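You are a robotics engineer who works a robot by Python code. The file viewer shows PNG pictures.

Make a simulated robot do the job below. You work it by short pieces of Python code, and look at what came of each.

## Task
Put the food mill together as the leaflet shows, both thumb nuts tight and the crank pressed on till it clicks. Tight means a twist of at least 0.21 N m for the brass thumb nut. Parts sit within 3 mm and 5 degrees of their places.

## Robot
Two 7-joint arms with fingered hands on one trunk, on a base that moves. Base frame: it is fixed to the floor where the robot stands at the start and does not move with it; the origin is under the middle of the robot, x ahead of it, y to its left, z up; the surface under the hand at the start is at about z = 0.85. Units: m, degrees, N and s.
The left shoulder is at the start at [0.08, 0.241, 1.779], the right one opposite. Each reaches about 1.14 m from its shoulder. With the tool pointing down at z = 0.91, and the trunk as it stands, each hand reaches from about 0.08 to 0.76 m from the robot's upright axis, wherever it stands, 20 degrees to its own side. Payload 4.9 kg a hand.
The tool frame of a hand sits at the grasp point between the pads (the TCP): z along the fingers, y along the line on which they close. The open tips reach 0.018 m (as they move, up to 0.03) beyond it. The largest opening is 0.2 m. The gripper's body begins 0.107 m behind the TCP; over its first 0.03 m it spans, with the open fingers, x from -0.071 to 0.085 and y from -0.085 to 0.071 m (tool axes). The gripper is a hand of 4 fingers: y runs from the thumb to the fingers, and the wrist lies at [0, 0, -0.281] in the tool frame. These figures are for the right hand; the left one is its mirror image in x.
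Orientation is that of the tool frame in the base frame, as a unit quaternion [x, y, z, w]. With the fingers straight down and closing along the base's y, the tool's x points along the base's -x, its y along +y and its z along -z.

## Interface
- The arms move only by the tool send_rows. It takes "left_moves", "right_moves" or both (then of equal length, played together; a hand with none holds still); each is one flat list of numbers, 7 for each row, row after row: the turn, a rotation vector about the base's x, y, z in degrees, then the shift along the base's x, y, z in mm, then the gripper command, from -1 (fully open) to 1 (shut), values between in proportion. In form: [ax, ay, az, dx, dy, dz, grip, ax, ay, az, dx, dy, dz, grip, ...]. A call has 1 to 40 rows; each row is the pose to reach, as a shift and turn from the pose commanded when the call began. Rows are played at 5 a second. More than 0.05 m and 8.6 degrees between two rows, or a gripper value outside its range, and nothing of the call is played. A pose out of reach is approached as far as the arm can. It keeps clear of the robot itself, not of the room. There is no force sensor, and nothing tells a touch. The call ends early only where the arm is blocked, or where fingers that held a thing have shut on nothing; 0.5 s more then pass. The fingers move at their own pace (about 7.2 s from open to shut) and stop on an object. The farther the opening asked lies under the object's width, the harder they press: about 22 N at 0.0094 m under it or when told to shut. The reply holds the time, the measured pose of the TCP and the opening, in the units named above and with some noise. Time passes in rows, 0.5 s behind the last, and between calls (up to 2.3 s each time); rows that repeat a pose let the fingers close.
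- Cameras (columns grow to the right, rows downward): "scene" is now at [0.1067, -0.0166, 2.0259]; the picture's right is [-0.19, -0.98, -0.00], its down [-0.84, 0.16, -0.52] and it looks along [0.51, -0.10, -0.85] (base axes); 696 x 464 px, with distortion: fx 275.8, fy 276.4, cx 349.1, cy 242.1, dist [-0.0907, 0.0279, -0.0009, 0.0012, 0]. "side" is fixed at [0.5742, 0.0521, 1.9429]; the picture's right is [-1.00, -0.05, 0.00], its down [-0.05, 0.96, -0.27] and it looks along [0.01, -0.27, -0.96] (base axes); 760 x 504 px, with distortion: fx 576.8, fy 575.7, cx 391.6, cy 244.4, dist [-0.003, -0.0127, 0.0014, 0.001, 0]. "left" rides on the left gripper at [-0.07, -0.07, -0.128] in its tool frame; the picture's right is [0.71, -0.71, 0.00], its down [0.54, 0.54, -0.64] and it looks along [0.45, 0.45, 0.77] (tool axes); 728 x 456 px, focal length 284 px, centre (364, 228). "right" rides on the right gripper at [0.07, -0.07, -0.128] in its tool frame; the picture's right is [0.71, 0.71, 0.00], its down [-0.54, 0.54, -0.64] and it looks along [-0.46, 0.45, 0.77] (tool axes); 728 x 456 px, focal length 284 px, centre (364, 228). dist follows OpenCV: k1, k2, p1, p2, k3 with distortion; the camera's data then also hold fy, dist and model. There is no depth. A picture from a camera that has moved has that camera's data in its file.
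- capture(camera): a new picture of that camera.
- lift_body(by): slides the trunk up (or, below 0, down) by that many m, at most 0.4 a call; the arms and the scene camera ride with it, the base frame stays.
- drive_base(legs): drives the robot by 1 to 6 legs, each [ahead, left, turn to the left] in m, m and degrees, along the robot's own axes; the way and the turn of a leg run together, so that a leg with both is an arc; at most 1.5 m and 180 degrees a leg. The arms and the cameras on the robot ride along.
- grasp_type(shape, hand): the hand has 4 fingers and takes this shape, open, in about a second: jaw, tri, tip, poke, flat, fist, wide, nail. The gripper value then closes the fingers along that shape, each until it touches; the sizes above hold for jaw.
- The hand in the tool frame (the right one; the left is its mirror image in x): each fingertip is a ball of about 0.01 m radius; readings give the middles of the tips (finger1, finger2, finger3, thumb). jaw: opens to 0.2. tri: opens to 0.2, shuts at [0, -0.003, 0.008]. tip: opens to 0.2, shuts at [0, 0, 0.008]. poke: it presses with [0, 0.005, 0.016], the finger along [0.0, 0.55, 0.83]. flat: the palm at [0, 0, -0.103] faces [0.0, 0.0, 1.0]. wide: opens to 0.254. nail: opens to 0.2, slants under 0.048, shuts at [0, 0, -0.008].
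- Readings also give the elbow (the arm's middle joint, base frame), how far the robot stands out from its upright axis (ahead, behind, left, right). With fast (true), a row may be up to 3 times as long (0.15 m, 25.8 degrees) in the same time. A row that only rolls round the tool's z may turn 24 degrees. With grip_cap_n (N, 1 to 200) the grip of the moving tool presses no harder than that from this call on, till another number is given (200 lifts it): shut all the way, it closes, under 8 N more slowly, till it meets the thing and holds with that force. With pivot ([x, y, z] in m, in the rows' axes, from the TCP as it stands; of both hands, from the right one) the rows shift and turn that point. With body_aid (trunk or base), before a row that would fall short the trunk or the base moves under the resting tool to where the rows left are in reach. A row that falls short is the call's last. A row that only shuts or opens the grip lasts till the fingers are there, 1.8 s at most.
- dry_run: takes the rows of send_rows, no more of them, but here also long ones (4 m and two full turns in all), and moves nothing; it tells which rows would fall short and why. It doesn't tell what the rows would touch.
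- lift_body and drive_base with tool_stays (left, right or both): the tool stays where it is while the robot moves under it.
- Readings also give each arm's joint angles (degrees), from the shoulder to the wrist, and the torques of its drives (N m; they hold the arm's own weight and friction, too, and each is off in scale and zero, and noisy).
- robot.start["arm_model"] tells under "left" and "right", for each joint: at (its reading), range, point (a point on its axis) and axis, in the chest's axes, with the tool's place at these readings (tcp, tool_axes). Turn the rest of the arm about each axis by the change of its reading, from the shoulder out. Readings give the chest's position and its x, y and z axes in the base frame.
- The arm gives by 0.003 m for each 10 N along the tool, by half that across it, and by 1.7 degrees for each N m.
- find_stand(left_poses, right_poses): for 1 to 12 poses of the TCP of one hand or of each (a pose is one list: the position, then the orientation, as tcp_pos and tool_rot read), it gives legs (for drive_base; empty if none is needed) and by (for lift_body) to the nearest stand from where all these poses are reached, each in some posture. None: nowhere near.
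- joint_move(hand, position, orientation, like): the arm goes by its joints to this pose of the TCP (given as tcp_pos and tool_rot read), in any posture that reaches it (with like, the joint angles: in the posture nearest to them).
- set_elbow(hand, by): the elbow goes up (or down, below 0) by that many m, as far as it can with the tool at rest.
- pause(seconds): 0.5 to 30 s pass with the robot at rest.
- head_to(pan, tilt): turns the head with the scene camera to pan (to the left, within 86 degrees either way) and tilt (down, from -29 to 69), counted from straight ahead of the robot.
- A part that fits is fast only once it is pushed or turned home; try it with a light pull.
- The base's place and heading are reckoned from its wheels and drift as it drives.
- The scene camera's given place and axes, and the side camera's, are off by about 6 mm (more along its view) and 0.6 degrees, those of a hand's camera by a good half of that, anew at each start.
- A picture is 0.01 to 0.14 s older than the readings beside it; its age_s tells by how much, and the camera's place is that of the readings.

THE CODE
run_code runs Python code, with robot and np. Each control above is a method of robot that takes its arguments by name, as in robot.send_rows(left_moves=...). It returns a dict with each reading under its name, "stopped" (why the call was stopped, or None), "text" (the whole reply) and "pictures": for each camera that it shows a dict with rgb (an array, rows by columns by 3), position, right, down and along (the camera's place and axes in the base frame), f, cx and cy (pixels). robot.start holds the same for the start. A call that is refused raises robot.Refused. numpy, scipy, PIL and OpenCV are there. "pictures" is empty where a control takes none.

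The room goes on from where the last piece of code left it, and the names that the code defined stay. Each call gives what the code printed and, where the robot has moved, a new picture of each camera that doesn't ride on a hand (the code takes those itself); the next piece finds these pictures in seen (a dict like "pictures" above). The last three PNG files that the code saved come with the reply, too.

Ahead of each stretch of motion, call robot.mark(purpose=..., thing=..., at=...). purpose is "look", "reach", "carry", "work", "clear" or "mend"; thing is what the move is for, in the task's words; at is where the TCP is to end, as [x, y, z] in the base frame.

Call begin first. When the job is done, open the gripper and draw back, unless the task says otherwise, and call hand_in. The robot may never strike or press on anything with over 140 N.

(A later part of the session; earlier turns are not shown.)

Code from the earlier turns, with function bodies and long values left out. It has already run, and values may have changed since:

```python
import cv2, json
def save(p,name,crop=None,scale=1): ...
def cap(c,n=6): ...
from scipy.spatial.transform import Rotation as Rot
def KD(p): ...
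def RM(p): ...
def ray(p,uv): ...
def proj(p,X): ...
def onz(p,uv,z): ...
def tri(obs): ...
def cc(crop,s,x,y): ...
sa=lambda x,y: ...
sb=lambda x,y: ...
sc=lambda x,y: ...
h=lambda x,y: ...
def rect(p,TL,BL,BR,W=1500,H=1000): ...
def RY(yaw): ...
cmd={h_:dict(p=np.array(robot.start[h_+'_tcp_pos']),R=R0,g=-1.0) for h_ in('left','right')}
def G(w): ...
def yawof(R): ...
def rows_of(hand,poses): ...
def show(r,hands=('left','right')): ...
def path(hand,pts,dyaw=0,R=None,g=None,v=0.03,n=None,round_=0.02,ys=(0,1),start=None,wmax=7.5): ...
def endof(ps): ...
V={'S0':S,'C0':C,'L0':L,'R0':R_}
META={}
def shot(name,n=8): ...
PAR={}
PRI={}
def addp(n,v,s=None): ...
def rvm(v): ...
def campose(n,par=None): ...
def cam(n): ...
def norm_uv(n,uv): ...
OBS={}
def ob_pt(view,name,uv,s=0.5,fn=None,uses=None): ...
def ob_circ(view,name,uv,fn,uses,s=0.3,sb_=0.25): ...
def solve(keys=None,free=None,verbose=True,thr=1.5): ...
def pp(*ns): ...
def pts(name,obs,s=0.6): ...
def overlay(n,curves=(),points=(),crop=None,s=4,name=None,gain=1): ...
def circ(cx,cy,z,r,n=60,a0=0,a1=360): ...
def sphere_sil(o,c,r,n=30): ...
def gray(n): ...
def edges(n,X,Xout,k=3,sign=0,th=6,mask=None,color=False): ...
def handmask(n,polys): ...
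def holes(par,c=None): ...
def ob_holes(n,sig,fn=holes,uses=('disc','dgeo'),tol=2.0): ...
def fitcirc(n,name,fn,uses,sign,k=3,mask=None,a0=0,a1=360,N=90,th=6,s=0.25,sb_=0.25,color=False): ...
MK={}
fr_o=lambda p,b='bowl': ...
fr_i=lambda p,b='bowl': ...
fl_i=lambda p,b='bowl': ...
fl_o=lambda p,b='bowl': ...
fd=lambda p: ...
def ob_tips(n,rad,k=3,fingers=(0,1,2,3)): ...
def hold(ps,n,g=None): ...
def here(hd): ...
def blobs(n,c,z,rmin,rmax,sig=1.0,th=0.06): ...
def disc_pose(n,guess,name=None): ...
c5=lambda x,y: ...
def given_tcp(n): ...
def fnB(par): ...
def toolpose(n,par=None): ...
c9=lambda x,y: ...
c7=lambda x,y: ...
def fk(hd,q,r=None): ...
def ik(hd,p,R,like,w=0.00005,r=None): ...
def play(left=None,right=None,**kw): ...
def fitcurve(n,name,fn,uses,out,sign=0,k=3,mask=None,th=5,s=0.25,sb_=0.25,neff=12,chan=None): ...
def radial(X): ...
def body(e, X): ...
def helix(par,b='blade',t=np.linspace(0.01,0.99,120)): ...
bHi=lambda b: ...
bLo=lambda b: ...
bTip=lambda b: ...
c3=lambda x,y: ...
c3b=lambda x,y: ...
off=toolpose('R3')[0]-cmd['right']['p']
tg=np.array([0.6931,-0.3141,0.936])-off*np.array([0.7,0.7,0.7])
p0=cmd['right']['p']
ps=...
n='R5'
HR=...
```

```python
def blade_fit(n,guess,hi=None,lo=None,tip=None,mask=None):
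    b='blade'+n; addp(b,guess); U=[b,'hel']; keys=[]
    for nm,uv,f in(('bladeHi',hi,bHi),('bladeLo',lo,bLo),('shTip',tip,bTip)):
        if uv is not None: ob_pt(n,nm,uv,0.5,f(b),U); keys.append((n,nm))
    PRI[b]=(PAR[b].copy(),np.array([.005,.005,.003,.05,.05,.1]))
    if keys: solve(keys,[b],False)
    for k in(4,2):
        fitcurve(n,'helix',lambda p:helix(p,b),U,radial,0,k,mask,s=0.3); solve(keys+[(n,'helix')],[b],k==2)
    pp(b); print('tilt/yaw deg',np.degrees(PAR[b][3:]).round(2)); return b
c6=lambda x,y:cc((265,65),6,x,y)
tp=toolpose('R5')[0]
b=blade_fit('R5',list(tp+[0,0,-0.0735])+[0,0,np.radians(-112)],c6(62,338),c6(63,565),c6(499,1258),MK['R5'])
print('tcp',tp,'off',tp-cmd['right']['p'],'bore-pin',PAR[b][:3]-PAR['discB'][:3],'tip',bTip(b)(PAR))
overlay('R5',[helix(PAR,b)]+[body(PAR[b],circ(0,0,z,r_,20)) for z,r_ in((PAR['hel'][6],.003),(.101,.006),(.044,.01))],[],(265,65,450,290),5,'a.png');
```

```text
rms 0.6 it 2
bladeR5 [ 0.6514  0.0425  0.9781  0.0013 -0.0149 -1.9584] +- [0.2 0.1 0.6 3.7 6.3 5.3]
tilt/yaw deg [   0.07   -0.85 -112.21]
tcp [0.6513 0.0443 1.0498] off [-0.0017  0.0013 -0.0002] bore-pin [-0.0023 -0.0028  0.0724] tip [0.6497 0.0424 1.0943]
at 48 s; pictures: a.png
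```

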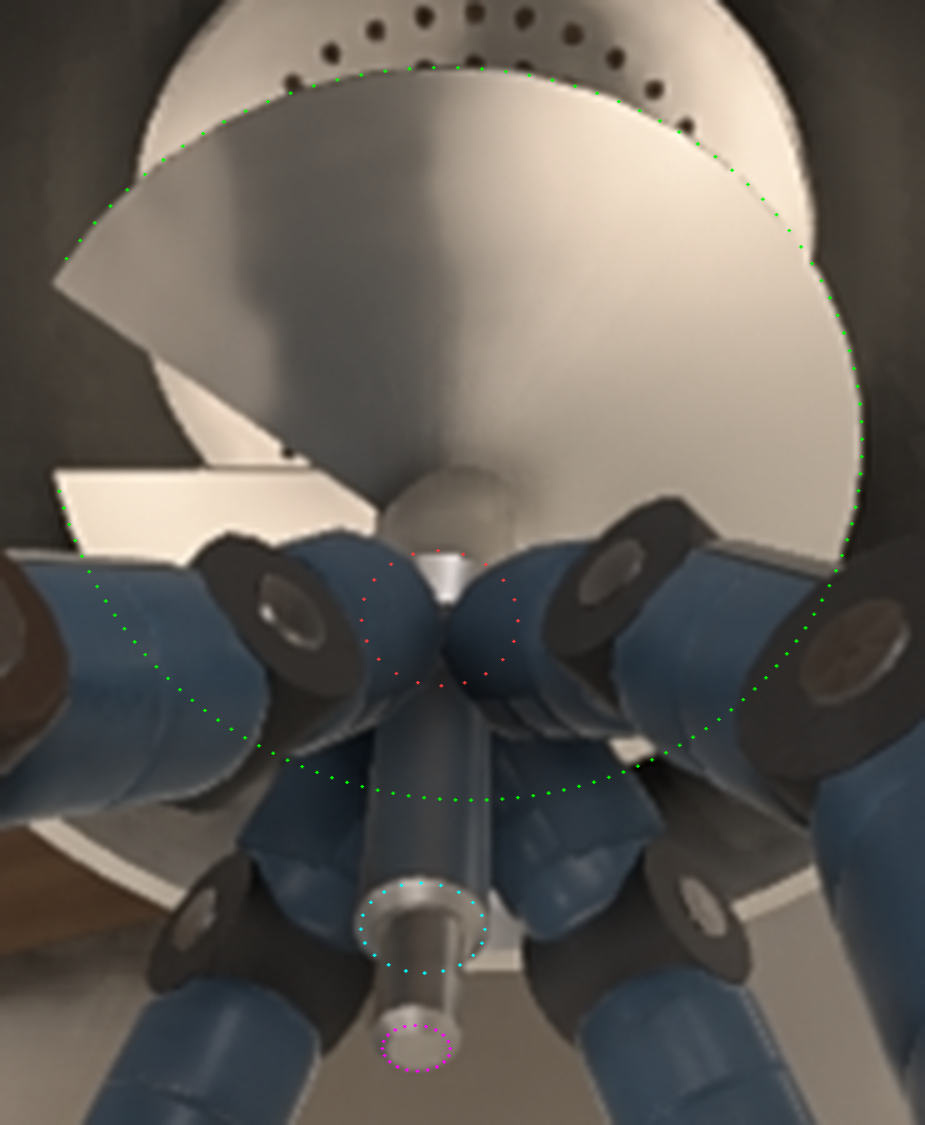

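```python
r=play(right=path('right',[cmd['right']['p']+[0.0020,0.0024,-0.0435]],v=0.012))
n='R6'; shot(n)
def lugmask(n,b='bowl'):
    m=np.zeros(V[n]['rgb'].shape[:2],np.uint8); e=np.r_[PAR[b][:3],0,0,np.radians(-112.7)]
    for sg in(1,-1):
        q=proj(cam(n),body(e,[[sg*.100,-.017,0],[sg*.13,-.017,0],[sg*.13,.017,0],[sg*.100,.017,0]])); cv2.fillPoly(m,[q.round().astype(np.int32)],1)
    return m>0
def locate(n,mask,holes_=True):
    for k in(4,2):
        keys=[]
        for nm,f,sg in(('rimo',fr_o,-1),('rimi',fr_i,1)):
            if fitcirc(n,nm,f,['bowl','bgeo'],sg,k,mask|lugmask(n),th=8,sb_=0.6,N=180)>4: keys.append((n,nm))
        if holes_ and k==2:
            try: ob_holes(n,1.3,fnB,('discB','dgeo')); keys.append((n,'holes'))
            except Exception as e: print('no holes')
        solve(keys,['v'+n],k==2)
    tp=toolpose(n)[0]; m=META[n]; print(n,'fit-cmd',((tp-m['cp'])*1000).round(1),'read-cmd',((m['pr']-m['cp'])*1000).round(1),'cam-cmd',((m['pg']-m['cp'])*1000).round(1)); return tp
MK[n]=handmask(n,HR); tp=locate(n,MK[n],False)
g0=PAR['bladeR5'].copy(); g0[:3]+=tp-toolpose('R5')[0]
b=blade_fit(n,g0,c6(62,338),c6(63,565),c6(499,1258),MK[n])
print('bore-pin',PAR[b][:3]-PAR['discB'][:3])
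overlay(n,[helix(PAR,b)]+[circ(*f(PAR)) for f in(fr_o,fr_i,fl_o)]+[body(PAR[b],circ(0,0,z,r_,20)) for z,r_ in((PAR['hel'][6],.003),(.101,.006))],[],(170,0,550,290),3.8,'a.png');
```

```text
t 49.3 stopped None
right pos [0.6552, 0.0443, 1.0058] cmd [0.655  0.0454 1.0065] ypr [-67.    -0.13   0.19] w 0.0099
   q [-23.3, 26.8, -5.9, 53.9, 2.7, -80.3, 5.2] tq [0.07, 28.86, 0.93, 13.79, 0.05, -0.07, 0.01] elbow [0.2962, -0.1429, 1.3978]
   tips [[0.0117, 0.0008, 0.0077], [-0.0003, 0.0112, 0.0072], [-0.013, 0.0012, 0.0078], [-0.0007, -0.0152, 0.0074]]
rms 0.27 it 1
R6 fit-cmd [-0.2  0.4 -0.1] read-cmd [ 0.2 -1.1 -0.7] cam-cmd [0.9 0.9 0. ]
rms 0.51 it 2
bladeR6 [ 0.6547  0.044   0.9347  0.0008 -0.0124 -1.9581] +- [0.2 0.2 0.6 3.6 6.3 5.3]
tilt/yaw deg [   0.04   -0.71 -112.19]
bore-pin [ 0.001  -0.0013  0.029 ]
at 49 s; pictures: scene, side, a.png
```

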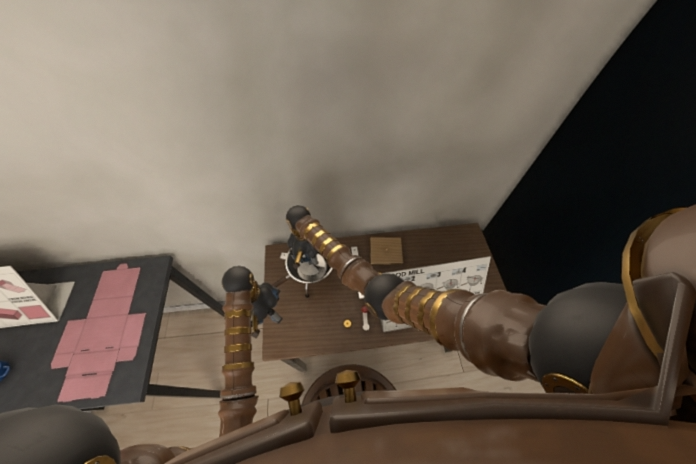

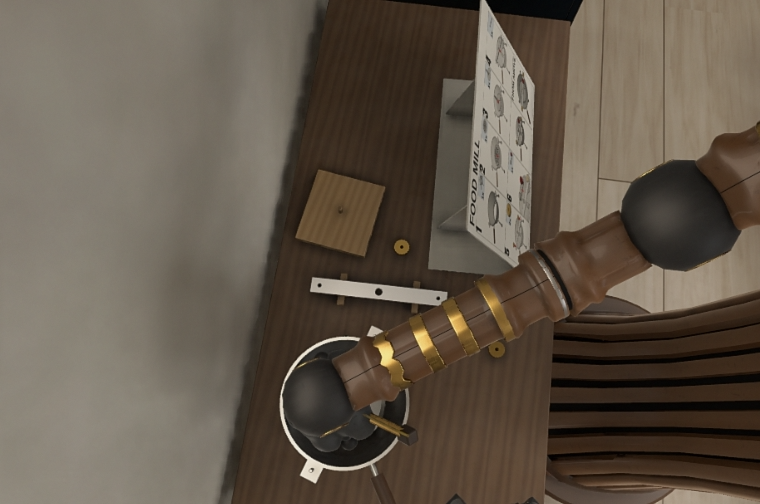

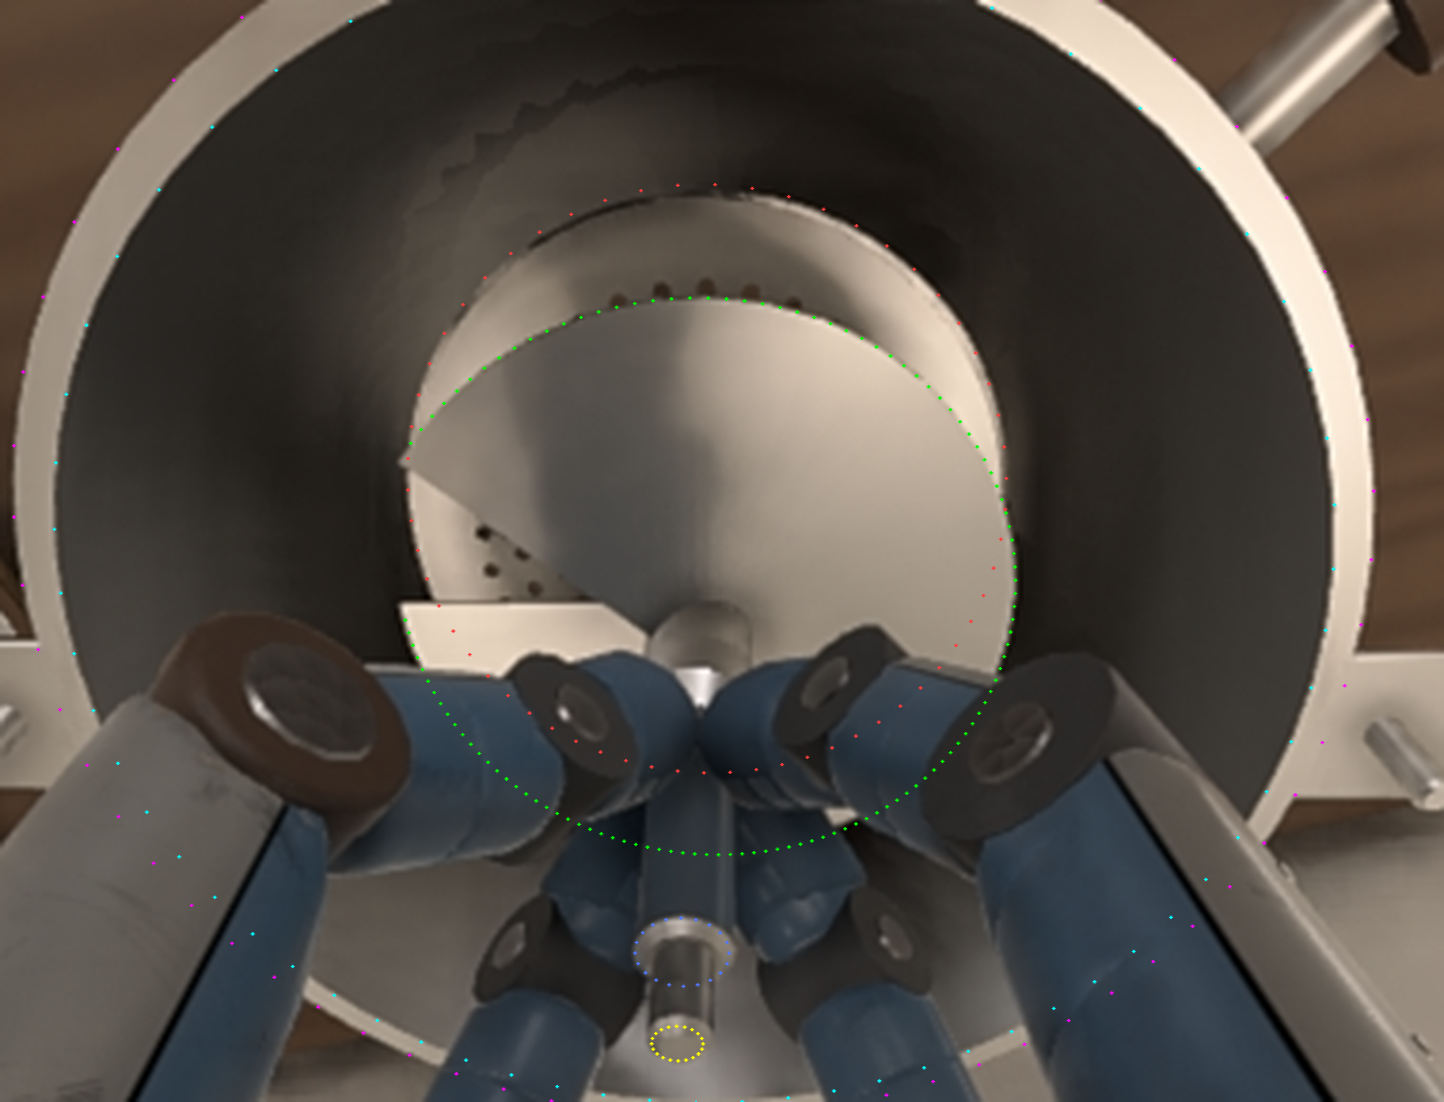

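```python
p0=cmd['right']['p'].copy(); c=cmd['right']
ps=[(p0+[-0.0009,0.0012,-dz],c['R'],1.0) for dz in(0.001,0.003,0.0055,0.008,0.0105,0.013)]
r=play(right=ps)
n='R7'; shot(n); MK[n]=MK['R6']; tp=locate(n,MK[n],False)
g0=PAR['bladeR6'].copy(); g0[:3]+=tp-toolpose('R6')[0]
def track(n0,n1,uv,w=7,sr=12):
    a=V[n0]['rgb'].astype(np.float32).mean(2);b_=V[n1]['rgb'].astype(np.float32).mean(2);x,y=int(round(uv[0])),int(round(uv[1]))
    M=cv2.matchTemplate(b_[y-w-sr:y+w+sr+1,x-w-sr:x+w+sr+1],a[y-w:y+w+1,x-w:x+w+1],cv2.TM_CCOEFF_NORMED); j,i=np.unravel_index(M[1:-1,1:-1].argmax(),(2*sr-1,2*sr-1));j+=1;i+=1
    d=np.array([i-sr+0.5*(M[j,i-1]-M[j,i+1])/(M[j,i-1]-2*M[j,i]+M[j,i+1]),j-sr+0.5*(M[j-1,i]-M[j+1,i])/(M[j-1,i]-2*M[j,i]+M[j+1,i])]); print('track',d.round(2),M[j,i].round(2),end='; '); return uv+d
b=blade_fit(n,g0,*[track('R6',n,u) for u in(c6(62,338),c6(63,565),c6(499,1258))],MK[n])
print('bore-pin',PAR[b][:3]-PAR['discB'][:3])
overlay(n,[helix(PAR,b)]+[circ(*f(PAR)) for f in(fr_o,fr_i,fl_o)]+[body(PAR[b],circ(0,0,z,r_,20)) for z,r_ in((PAR['hel'][6],.003),(.101,.006))],[],(170,0,550,290),3,'a.png');
```

```text
t 50.7 stopped None
right pos [0.6546, 0.0456, 0.9927] cmd [0.6541 0.0466 0.9935] ypr [-67.    -0.13   0.19] w 0.0099
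   q [-23.5, 27.4, -5.9, 51.0, 2.8, -78.0, 5.2] tq [0.59, 28.83, 0.88, 13.48, 0.1, -0.13, -0.06] elbow [0.3015, -0.1394, 1.4008]
   tips [[0.0117, 0.0008, 0.0077], [-0.0003, 0.0112, 0.0072], [-0.013, 0.0012, 0.0078], [-0.0007, -0.0152, 0.0074]]
rms 0.28 it 1
R7 fit-cmd [-0.4 -0.  -0.6] read-cmd [ 0.5 -1.  -0.8] cam-cmd [ 0.9 -0.5 -0.7]
track [-3.37 10.21] 0.94; track [0.95 1.27] 0.79; track [11.   11.62] 0.48; rms 1.54 it 11
  high ('R7', 'bladeHi') [-2.1 -3.9]
  high ('R7', 'bladeLo') [-4.9  5.2]
  high ('R7', 'shTip') [-2.3 -1.1]
bladeR7 [ 0.6513  0.0447  0.9225 -0.0136  0.0722 -1.9017] +- [0.2 0.2 0.6 4.3 7.9 6.7]
tilt/yaw deg [  -0.78    4.14 -108.96]
bore-pin [-0.0024 -0.0007  0.0168]
at 51 s; pictures: scene, side, a.png
```

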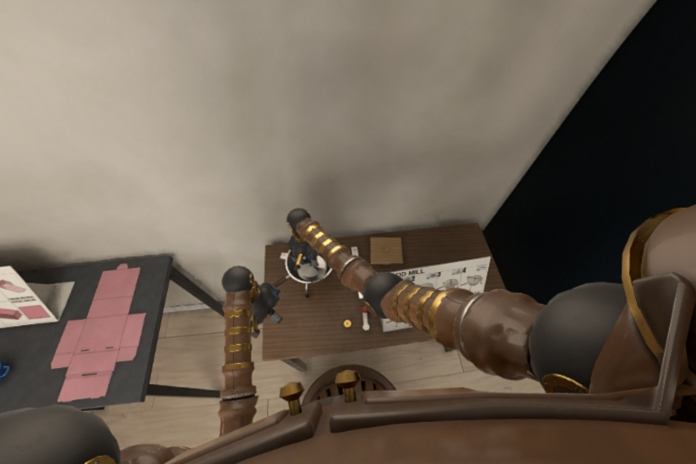

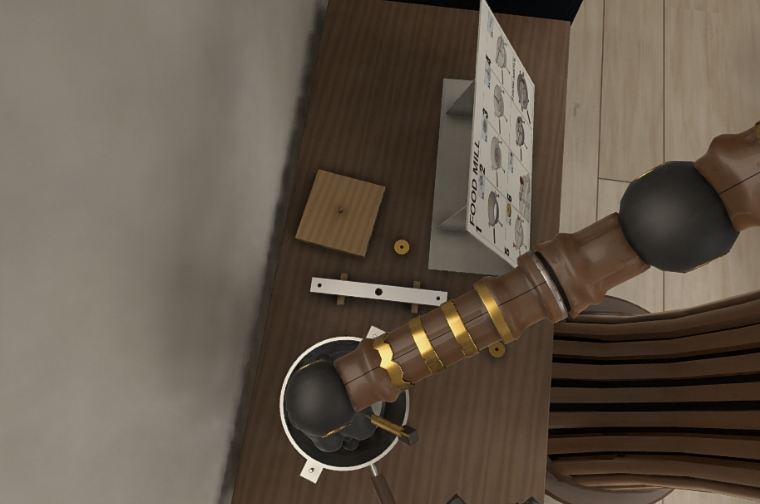

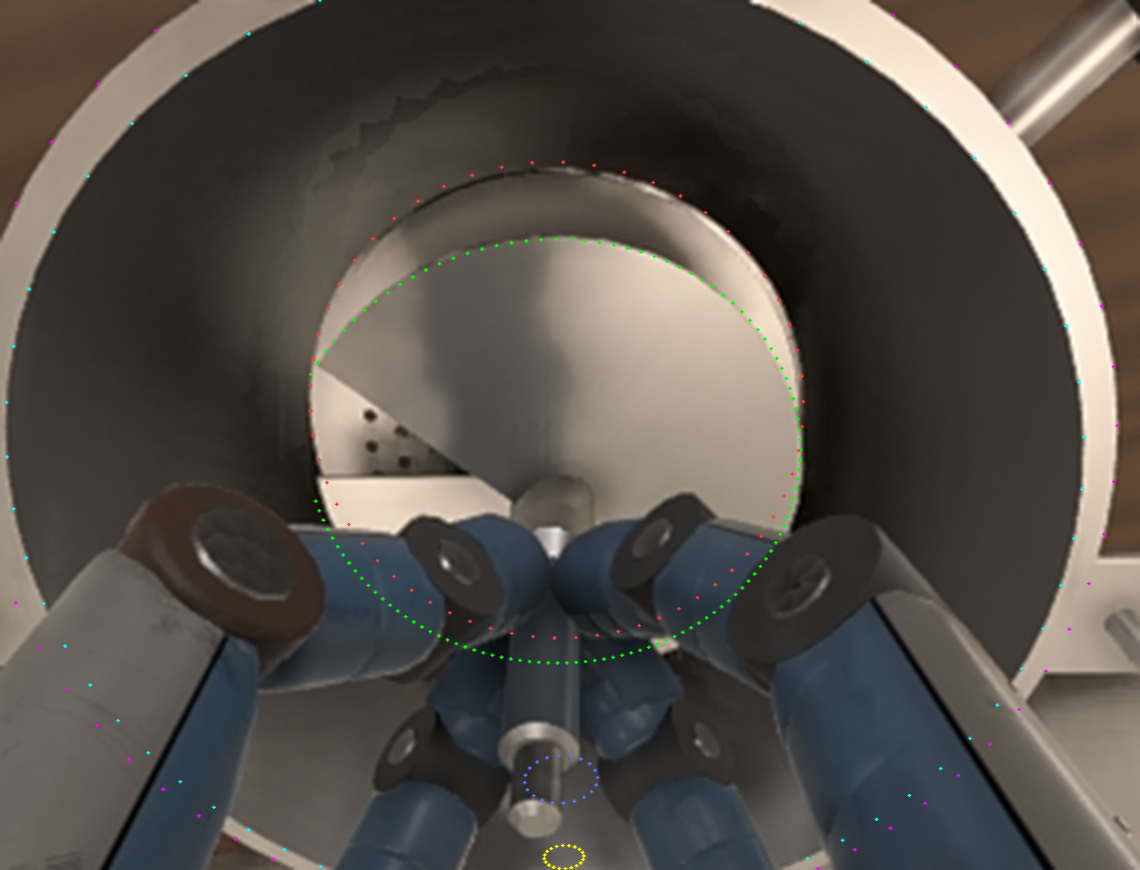

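```python
p0=cmd['right']['p'].copy(); c=cmd['right']
ps=[(p0+[0.0003,0.0002,-dz],c['R'],1.0) for dz in(0.003,0.007,0.011,0.014,0.016)]
r=play(right=ps)
n='R8'; shot(n); MK[n]=MK['R6']; tp=locate(n,MK[n],False)
save(V[n],'a.png',(265,65,450,290),6)
```

```text
t 52.2 stopped None
right pos [0.655, 0.0475, 0.978] cmd [0.6544 0.0468 0.9775] ypr [-67.    -0.13   0.19] w 0.0108
   q [-23.7, 28.6, -5.9, 46.8, 2.9, -75.1, 5.2] tq [0.24, 28.42, 0.8, 11.71, 0.2, 0.23, -0.07] elbow [0.306, -0.1379, 1.4054]
   tips [[0.0117, 0.0008, 0.0077], [-0.0003, 0.0112, 0.0072], [-0.013, 0.0012, 0.0078], [-0.0007, -0.0152, 0.0074]]
rms 0.32 it 1
R8 fit-cmd [0.3 0.4 1.6] read-cmd [0.6 0.7 0.5] cam-cmd [ 0.8 -1.3  2.1]
at 52 s; pictures: scene, side, a.png
```

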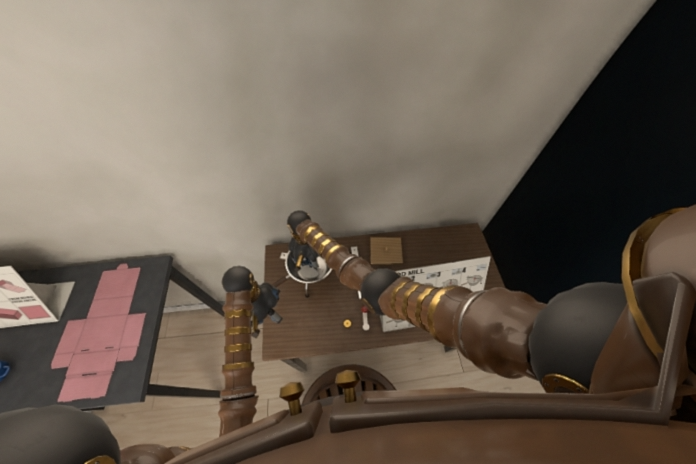

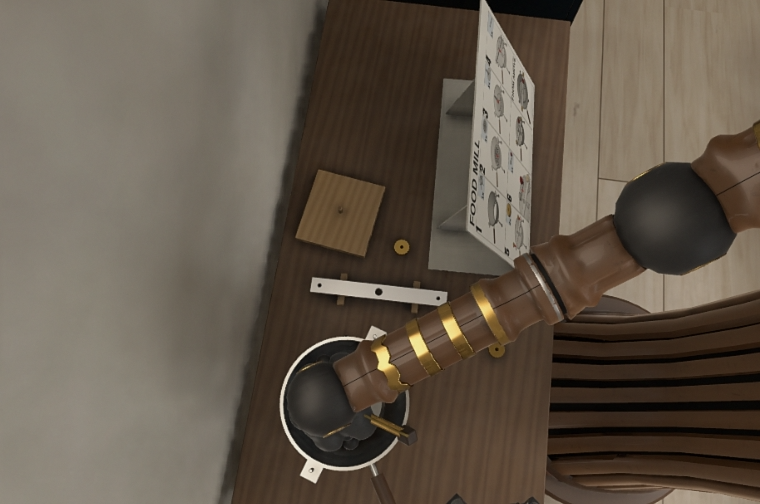

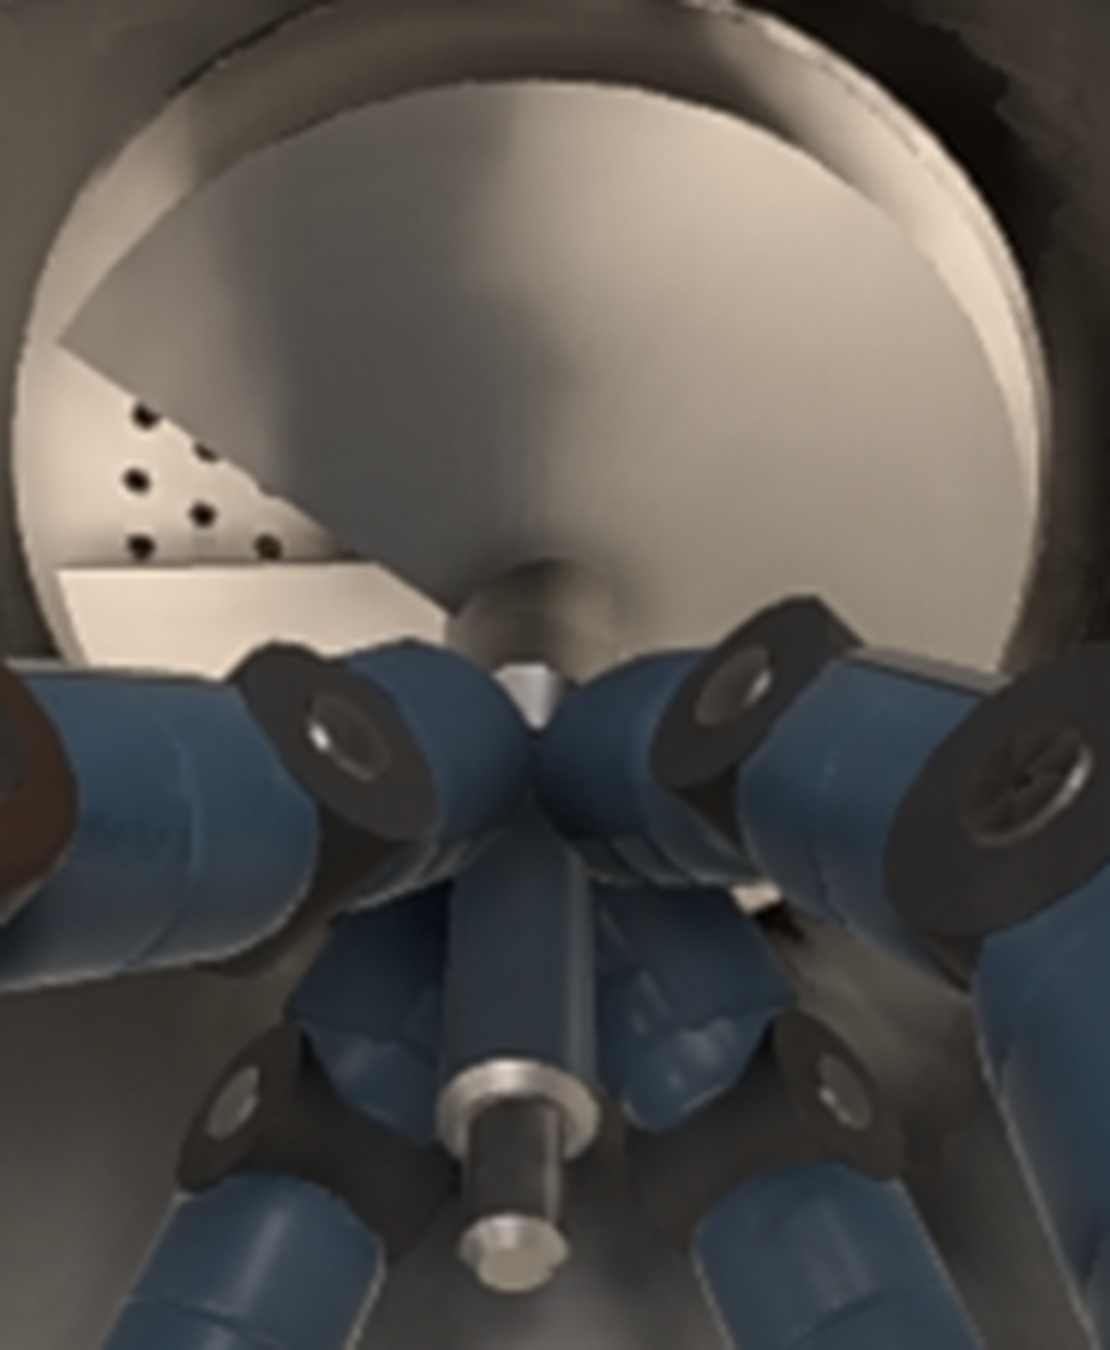

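```python
g0=PAR['bladeR6'].copy(); g0[:3]+=tp-toolpose('R6')[0]
b=blade_fit('R8',g0,c6(56,342),c6(56,570),c6(513,1266),MK['R8']); print('bore-pin',PAR[b][:3]-PAR['discB'][:3])
for k in [k for k in OBS if k[0]=='R7' and k[1] in('helix','bladeHi','bladeLo','shTip')]: del OBS[k]
assert PAR[b][2]-PAR['discB'][2]<0.004
p0=cmd['right']['p'].copy()
robot.mark(purpose='clear',thing='blade',at=[0.654,0.047,1.06])
ps=hold(here('right'),1,G(0.035))[1:]+path('right',[p0+[0,0,0.075]],g=G(0.075),v=0.025)
r=play(right=ps,quiet=True)
shot('R9')
robot.mark(purpose='reach',thing='bridge',at=[0.611,-0.156,0.874])
ps=path('right',[(0.645,0.0,1.075),(0.611,-0.160,1.06),(0.611,-0.158,0.955)],dyaw=108.4,v=0.035,ys=(0.0,0.68),round_=0.02,wmax=8.2)
play(right=ps+path('right',[(0.611,-0.156,0.873)],start=endof(ps)),dry=True)
r=play(right=ps)
shot('R10');shot('S10')
overlay('R10',[],[PAR[k] for k in('nutF','brC','brF','brN','lugR1','lugR2')],None,2,'a.png');
save(V['R9'],'b.png',None,2)
```

```text
rms 0.77 it 4
bladeR8 [ 0.6545  0.0449  0.9086 -0.0138 -0.0135 -1.9603] +- [0.2 0.1 0.6 3.5 6.3 5.3]
tilt/yaw deg [  -0.79   -0.77 -112.32]
bore-pin [ 0.0008 -0.0004  0.003 ]
29 rows: every row is in reach
right fingertips at the last pose, as now bent (base frame): [[0.576, -0.187, 0.865], [0.58, -0.121, 0.865], [0.646, -0.125, 0.865], [0.642, -0.191, 0.865]]
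t 60.3 stopped None
right pos [0.6105, -0.1573, 0.9537] cmd [ 0.611 -0.158  0.955] ypr [41.22  0.21 -0.08] w 0.0758
   q [3.8, 12.9, -16.9, 67.3, 3.6, -79.7, -119.2] tq [0.01, 21.35, 0.81, 12.74, -0.11, 0.05, 0.0] elbow [0.2193, -0.2371, 1.3513]
   tips [[0.0468, 0.0002, 0.0073], [-0.0001, 0.0466, 0.0078], [-0.0475, 0.0006, 0.0088], [-0.0001, -0.047, 0.0088]]
at 60 s; pictures: scene, side, a.png, b.png
```

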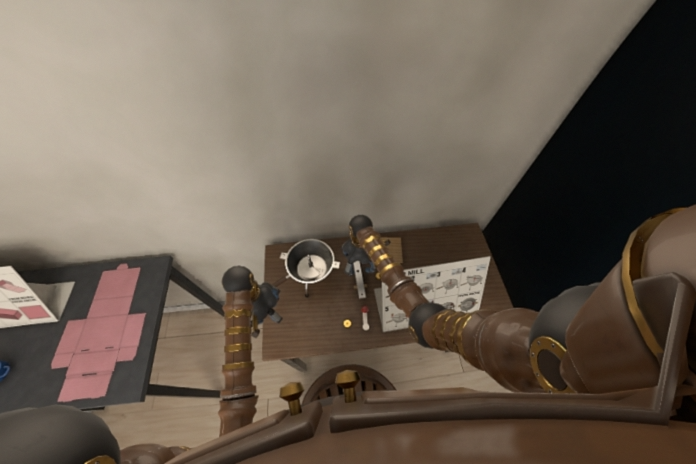

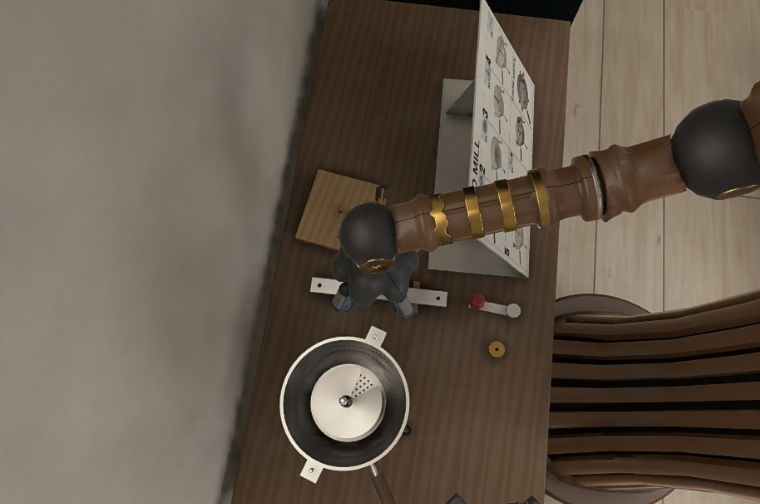

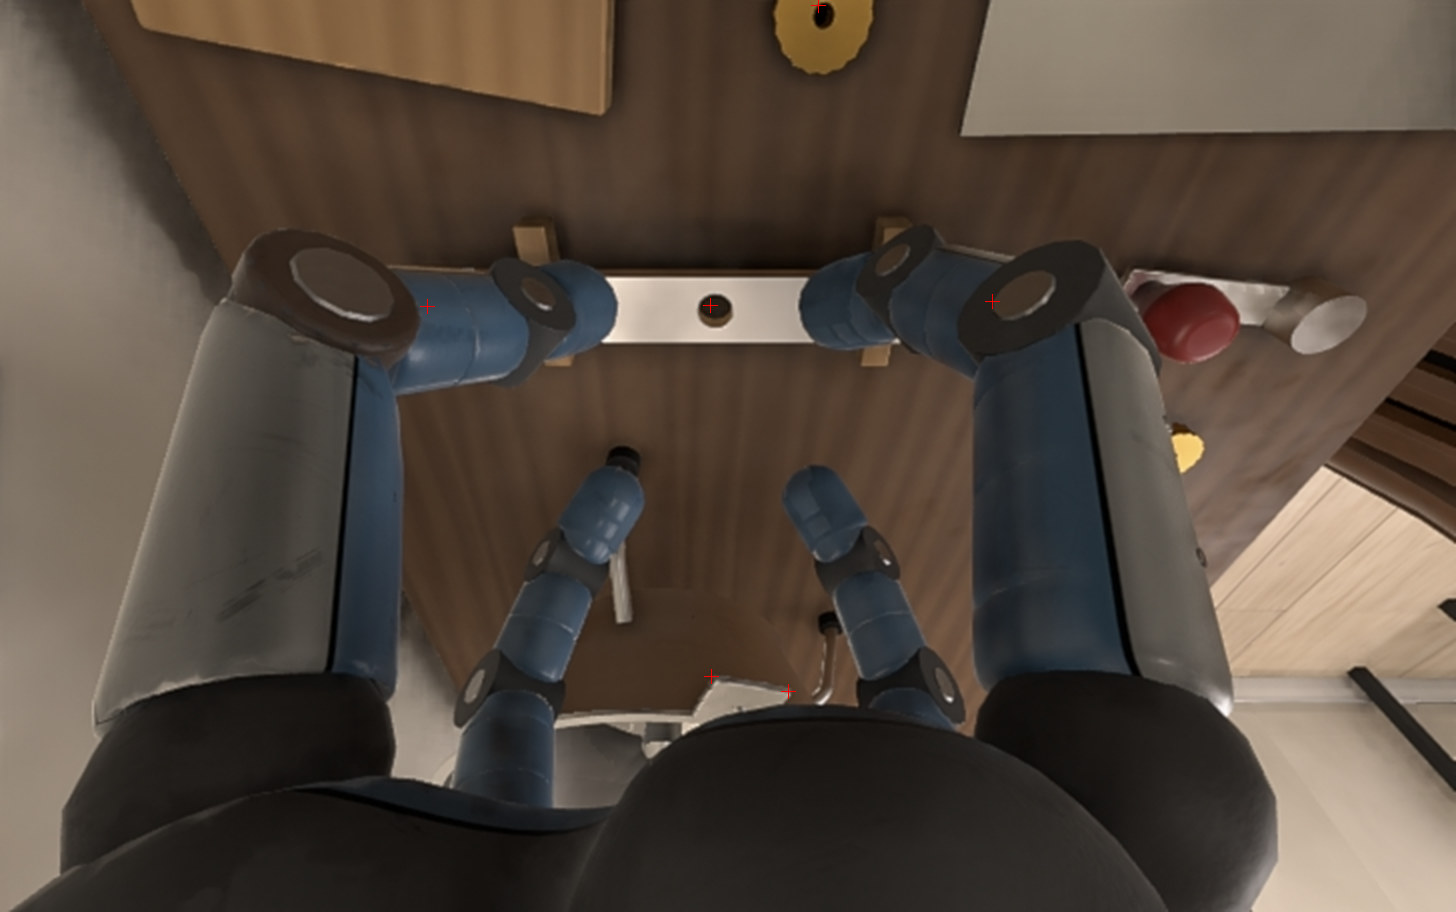

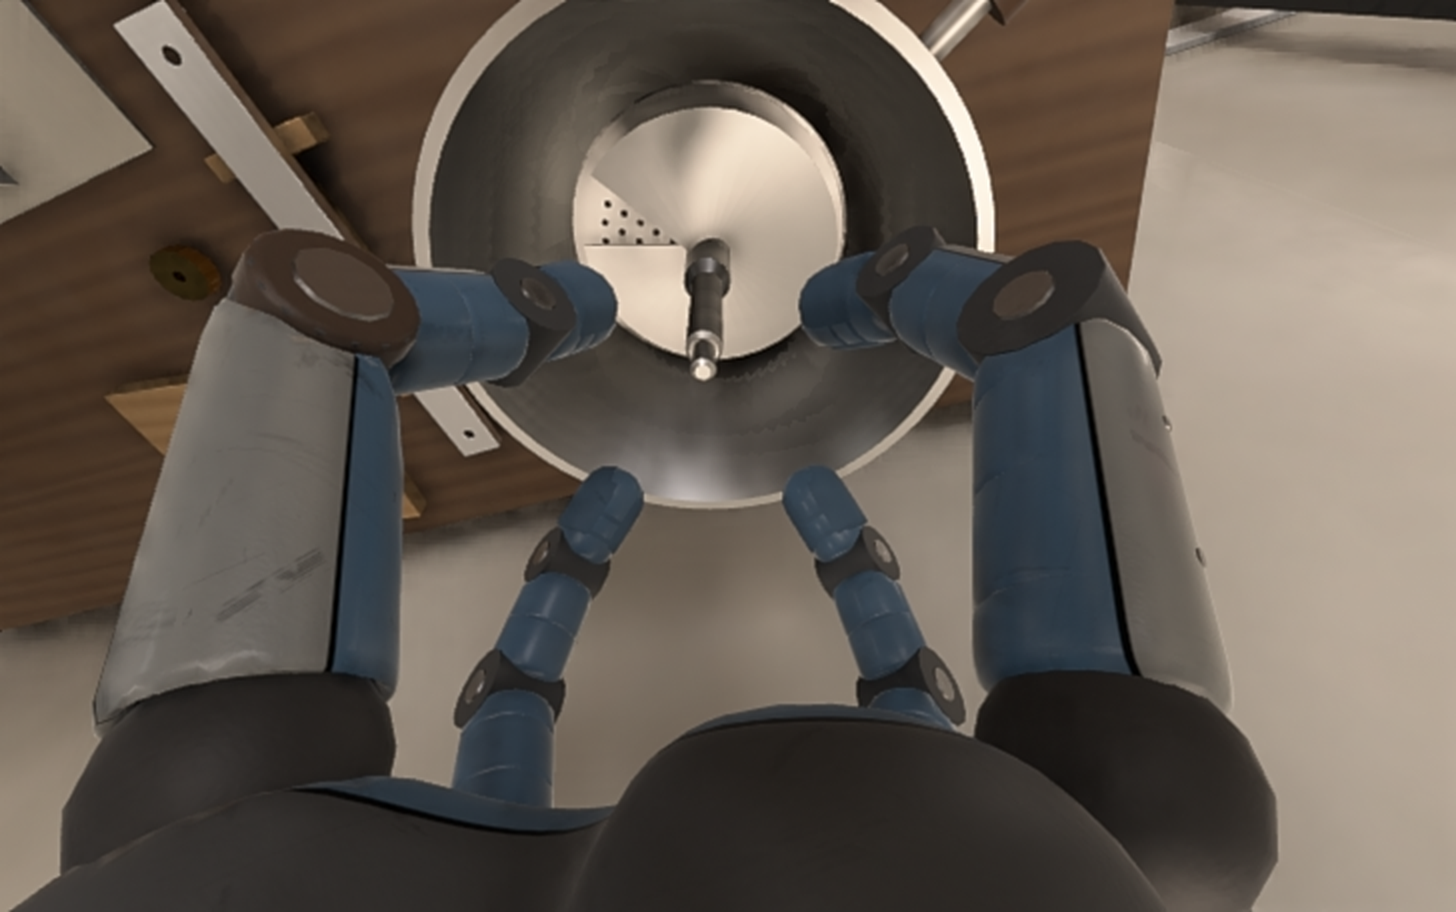

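```python
addp('bar',[0.611,-0.1563,0.8705,0,0,np.radians(-3.6)],np.array([1,1,1,.002,.002,1]))
addp('barg',[0.112,0.128,0.014,0.007,0.004])  # half spacing, half length, half width, centre hole r, end hole r
UB=['bar','barg']
bp=lambda b,f:(lambda par:body(par[b],f(par['barg'])))
FP={'brC':lambda g:[0,0,0],'brF':lambda g:[g[0],0,0],'brN':lambda g:[-g[0],0,0],'brFc1':lambda g:[g[1],-g[2],0],'brFc2':lambda g:[g[1],g[2],0],'brNc1':lambda g:[-g[1],-g[2],0],'brNc2':lambda g:[-g[1],g[2],0]}
for k in [k for k in OBS if k[1] in FP]: del OBS[k]
tt=np.linspace(-.97,.97,80); ts=np.linspace(-.7,.7,10)
CUR={'e+':(lambda g:np.c_[tt*g[1],np.full(80,g[2]),np.zeros(80)],[0,1,0]),'e-':(lambda g:np.c_[tt*g[1],np.full(80,-g[2]),np.zeros(80)],[0,-1,0]),
     'x+':(lambda g:np.c_[np.full(10,g[1]),ts*g[2],np.zeros(10)],[1,0,0]),'x-':(lambda g:np.c_[np.full(10,-g[1]),ts*g[2],np.zeros(10)],[-1,0,0]),
     'hC':(lambda g:circ(0,0,0,g[3],24),None),'h+':(lambda g:circ(g[0],0,0,g[4],16),None),'h-':(lambda g:circ(-g[0],0,0,g[4],16),None)}
def bar_obs(n,b,mask,k=2,which=CUR,signed=True,th=8):
    keys=[]
    for nm in which:
        f,o_=CUR[nm]; out=radial if o_ is None else (lambda X,o_=o_:np.tile(body(PAR[b],o_)-PAR[b][:3],(len(X),1)))
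        N=fitcurve(n,'bar'+nm,bp(b,f),[b,'barg'],out,(1 if o_ is None else -1)*signed,k if o_ is not None else min(k,2),mask,th=th,s=0.25,sb_=0.3,neff=6 if o_ is None else 3)
        if o_ is None and N<10: OBS.pop((n,'bar'+nm),None)
        elif N>=4: keys.append((n,'bar'+nm))
    return keys
HR2=[[(90,720),(225,270),(280,225),(400,262),(590,258),(620,310),(590,352),(520,390),(405,395),(405,780),(90,780)],[(798,310),(820,262),(920,222),(1100,240),(1165,360),(1235,700),(970,700),(968,380),(820,352)],[(560,520),(590,465),(645,480),(640,530),(555,800),(450,780),(455,690)],[(780,490),(810,462),(850,480),(970,700),(860,710)]]
MK['R9']=handmask('R9',HR2);MK['R10']=MK['R9'].copy()
MK['S10']=handmask('S10',[[(655,520),(850,520),(850,640),(655,640)]])
locate('R9',MK['R9'],False)
pts('nutF',{'R10':h(823,15),'R9':h(180,277)}); pts('blk3',{'R10':h(604,115)}); pts('hub',{'R10':h(1329,325)},0.8)
ob_pt('R10','brC',h(715,311),0.6,bp('bar',FP['brC']),UB)
solve([k for k in OBS if k[0]=='R10'],['vR10'])
def bowlmask(n):
    m=np.zeros(V[n]['rgb'].shape[:2],np.uint8); cv2.fillPoly(m,[proj(cam(n),circ(*PAR['bowl'],0.108)).round().astype(np.int32)],1); return (m>0)|lugmask(n)
for it in range(2):
    for n in('S7','R10','R9','R5','R3','R2','L5','L1'):
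        m=MK.get(n); m=(m|bowlmask(n)) if n in('R9','R5','L5') else m
        print(n,[k[1] for k in bar_obs(n,'bar',m,3-it)])
    solve()
pp('mR','mL','mS','bar','barg','bowl','discB','nutF','nutN','hub','vR10','vR9')
def barcurves(b,th=None):
    cs=[np.vstack([bp(b,f)(PAR) for f,_ in CUR.values()])]
    if th: cs.append(np.vstack([bp(b,CUR[k][0])(PAR) for k in('e+','e-')])-[0,0,th])
    return cs
overlay('R10',barcurves('bar',0.008),[],(280,110,440,200),8,'a.png',gain=1.3);overlay('R9',barcurves('bar',0.008),[],(40,0,200,130),8,'b.png',gain=1.3);
```

```text
rms 0.24 it 1
R9 fit-cmd [1.2 0.3 0.4] read-cmd [ 1.3 -0.8 -0.2] cam-cmd [ 1.3 -0.6  0.7]
rms 1.08 it 3
S7 ['bare+', 'bare-', 'barx+', 'barx-', 'barhC', 'barh+', 'barh-']
R10 ['bare+', 'bare-', 'barhC']
R9 ['bare+', 'bare-', 'barx+', 'barx-', 'barh+', 'barh-']
R5 ['bare+', 'bare-', 'barx-', 'barh-']
R3 ['bare+', 'bare-', 'barx+', 'barh+']
R2 ['bare+', 'bare-', 'barx+', 'barh+']
L5 ['bare+', 'bare-', 'barx-', 'barhC', 'barh-']
L1 ['bare+', 'bare-', 'barx+', 'barhC', 'barh+']
rms 0.37 it 3
  high ('S0', 'blk3') [-1.5  2.2]
  high ('S0', 'shTip') [-1.2 -1.8]
  high trL1 [1.8]
  high trL2 [2.9]
  high trR2 [2.6]
  high trR3 [1.6]
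S7 ['bare+', 'bare-', 'barx+', 'barx-', 'barhC', 'barh+', 'barh-']
R10 ['bare+', 'bare-', 'barhC']
R9 ['bare+', 'bare-', 'barx+', 'barx-', 'barh+', 'barh-']
R5 ['bare+', 'bare-', 'barx-', 'barh-']
R3 ['bare+', 'bare-', 'barx+', 'barh+']
R2 ['bare+', 'bare-', 'barx+', 'barh+']
L5 ['bare+', 'bare-', 'barx-', 'barhC', 'barh-']
L1 ['bare+', 'bare-', 'barx+', 'barhC', 'barh+']
rms 0.37 it 2
  high ('S0', 'blk3') [-1.5  2.2]
  high ('S0', 'shTip') [-1.2 -1.8]
  high trL1 [1.8]
  high trL2 [2.9]
  high trR2 [2.6]
  high trR3 [1.6]
mR [0.005  0.0002 0.0015 0.0022 0.0072 0.0035] +- [0.2 0.2 0.3 0.8 0.8 0.6]
mL [ 0.0006  0.0017  0.0048 -0.002  -0.0023  0.0037] +- [0.2 0.2 0.4 1.  0.9 0.7]
mS [-0.003   0.0047  0.0092  0.0013  0.0011  0.0035] +- [1.4 1.4 0.9 1.3 1.3 0.8]
bar [ 0.6112 -0.1559  0.8712 -0.0001 -0.0007 -0.0685] +- [0.3 0.2 0.5 2.  1.3 1. ]
barg [0.1116 0.1278 0.0141 0.007  0.0035] +- [0.1 0.2 0.1 0.2 0.1]
bowl [0.6529 0.0458 0.9843] +- [0.3 0.2 0.4]
discB [ 0.6536  0.0451  0.9059  0.0017  0.0059 -0.3687] +- [0.3 0.2 0.5 2.2 2.4 1.4]
nutF [ 0.5714 -0.2468  0.8648] +- [0.3 0.4 0.6]
nutN [ 0.3897 -0.0599  0.865 ] +- [0.5 0.5 0.9]
hub [ 0.3585 -0.1319  0.8695] +- [0.4 0.5 0.7]
vR10 [ 0.0012 -0.0018 -0.     -0.0008 -0.0004  0.0003] +- [0.3 0.4 0.5 1.7 1.6 1.4]
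vR9 [-0.      0.0008  0.0004 -0.0003 -0.0013 -0.0004] +- [0.2 0.2 0.4 1.1 1.1 0.8]
at 60 s; pictures: a.png, b.png
```

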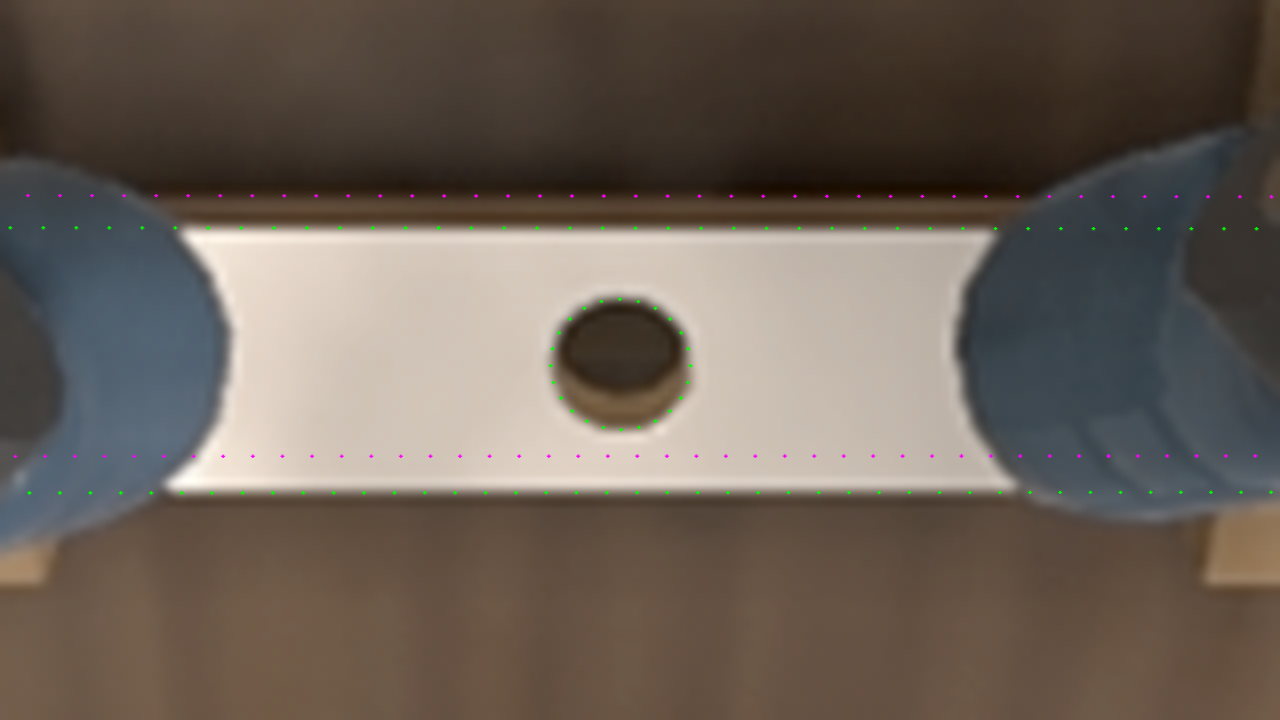

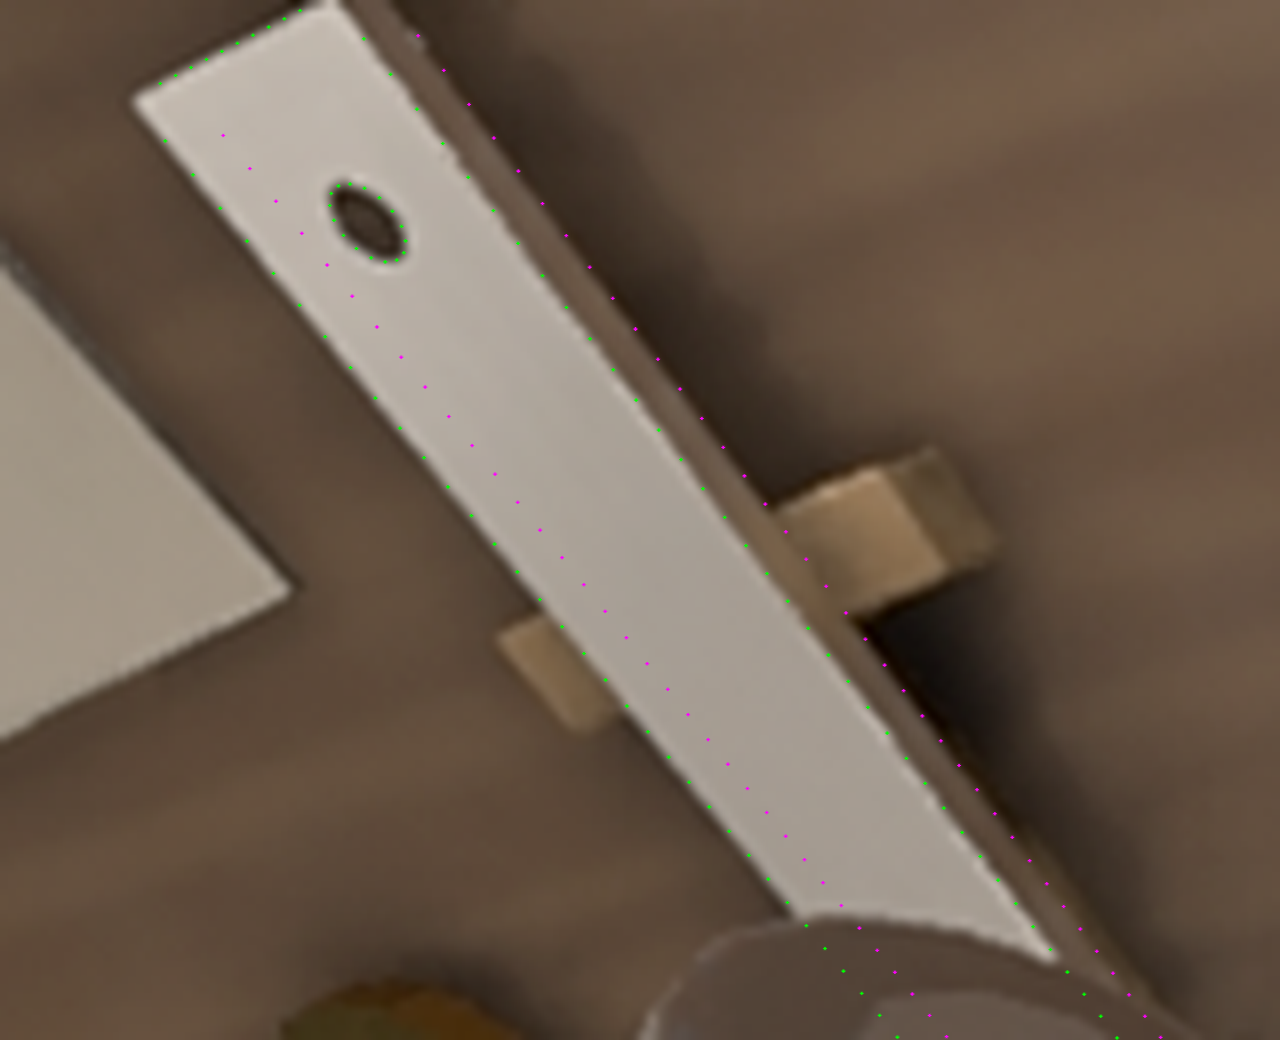

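```python
off=toolpose('R10')[0]-cmd['right']['p']; print(off, yawof(Rot.from_matrix(toolpose('R10')[1])))
tg=np.array([0.6112,-0.1559,0.8748])-off*np.array([0.8,0.8,0.6])
ps=path('right',[tg+[0,0,0.03],tg],dyaw=-0.2,g=G(0.062),v=0.018,round_=0.008)
r=play(right=hold(ps,2,1.0))
shot('R11')
overlay('R11',barcurves('bar',0.008),[],None,2,'a.png');
print(toolpose('R11')[0])
```

```text
[ 0.0006 -0.0011 -0.0009] [41.2675  0.2718 -0.1149]
t 63.8 stopped None
right pos [0.6115, -0.1555, 0.8766] cmd [ 0.6107 -0.1551  0.8754] ypr [41.22  0.21 -0.08] w 0.041
   q [1.0, 18.4, -17.5, 47.8, 5.8, -65.6, -118.1] tq [0.18, 23.66, 1.43, 11.62, 0.05, 0.09, -0.03] elbow [0.2562, -0.2307, 1.3666]
   tips [[0.023, -0.0066, 0.0045], [-0.0059, 0.0218, 0.0038], [-0.0214, 0.0102, 0.005], [0.0, -0.0257, 0.0066]]
[ 0.6118 -0.1546  0.8764]
at 64 s; pictures: scene, side, a.png
```

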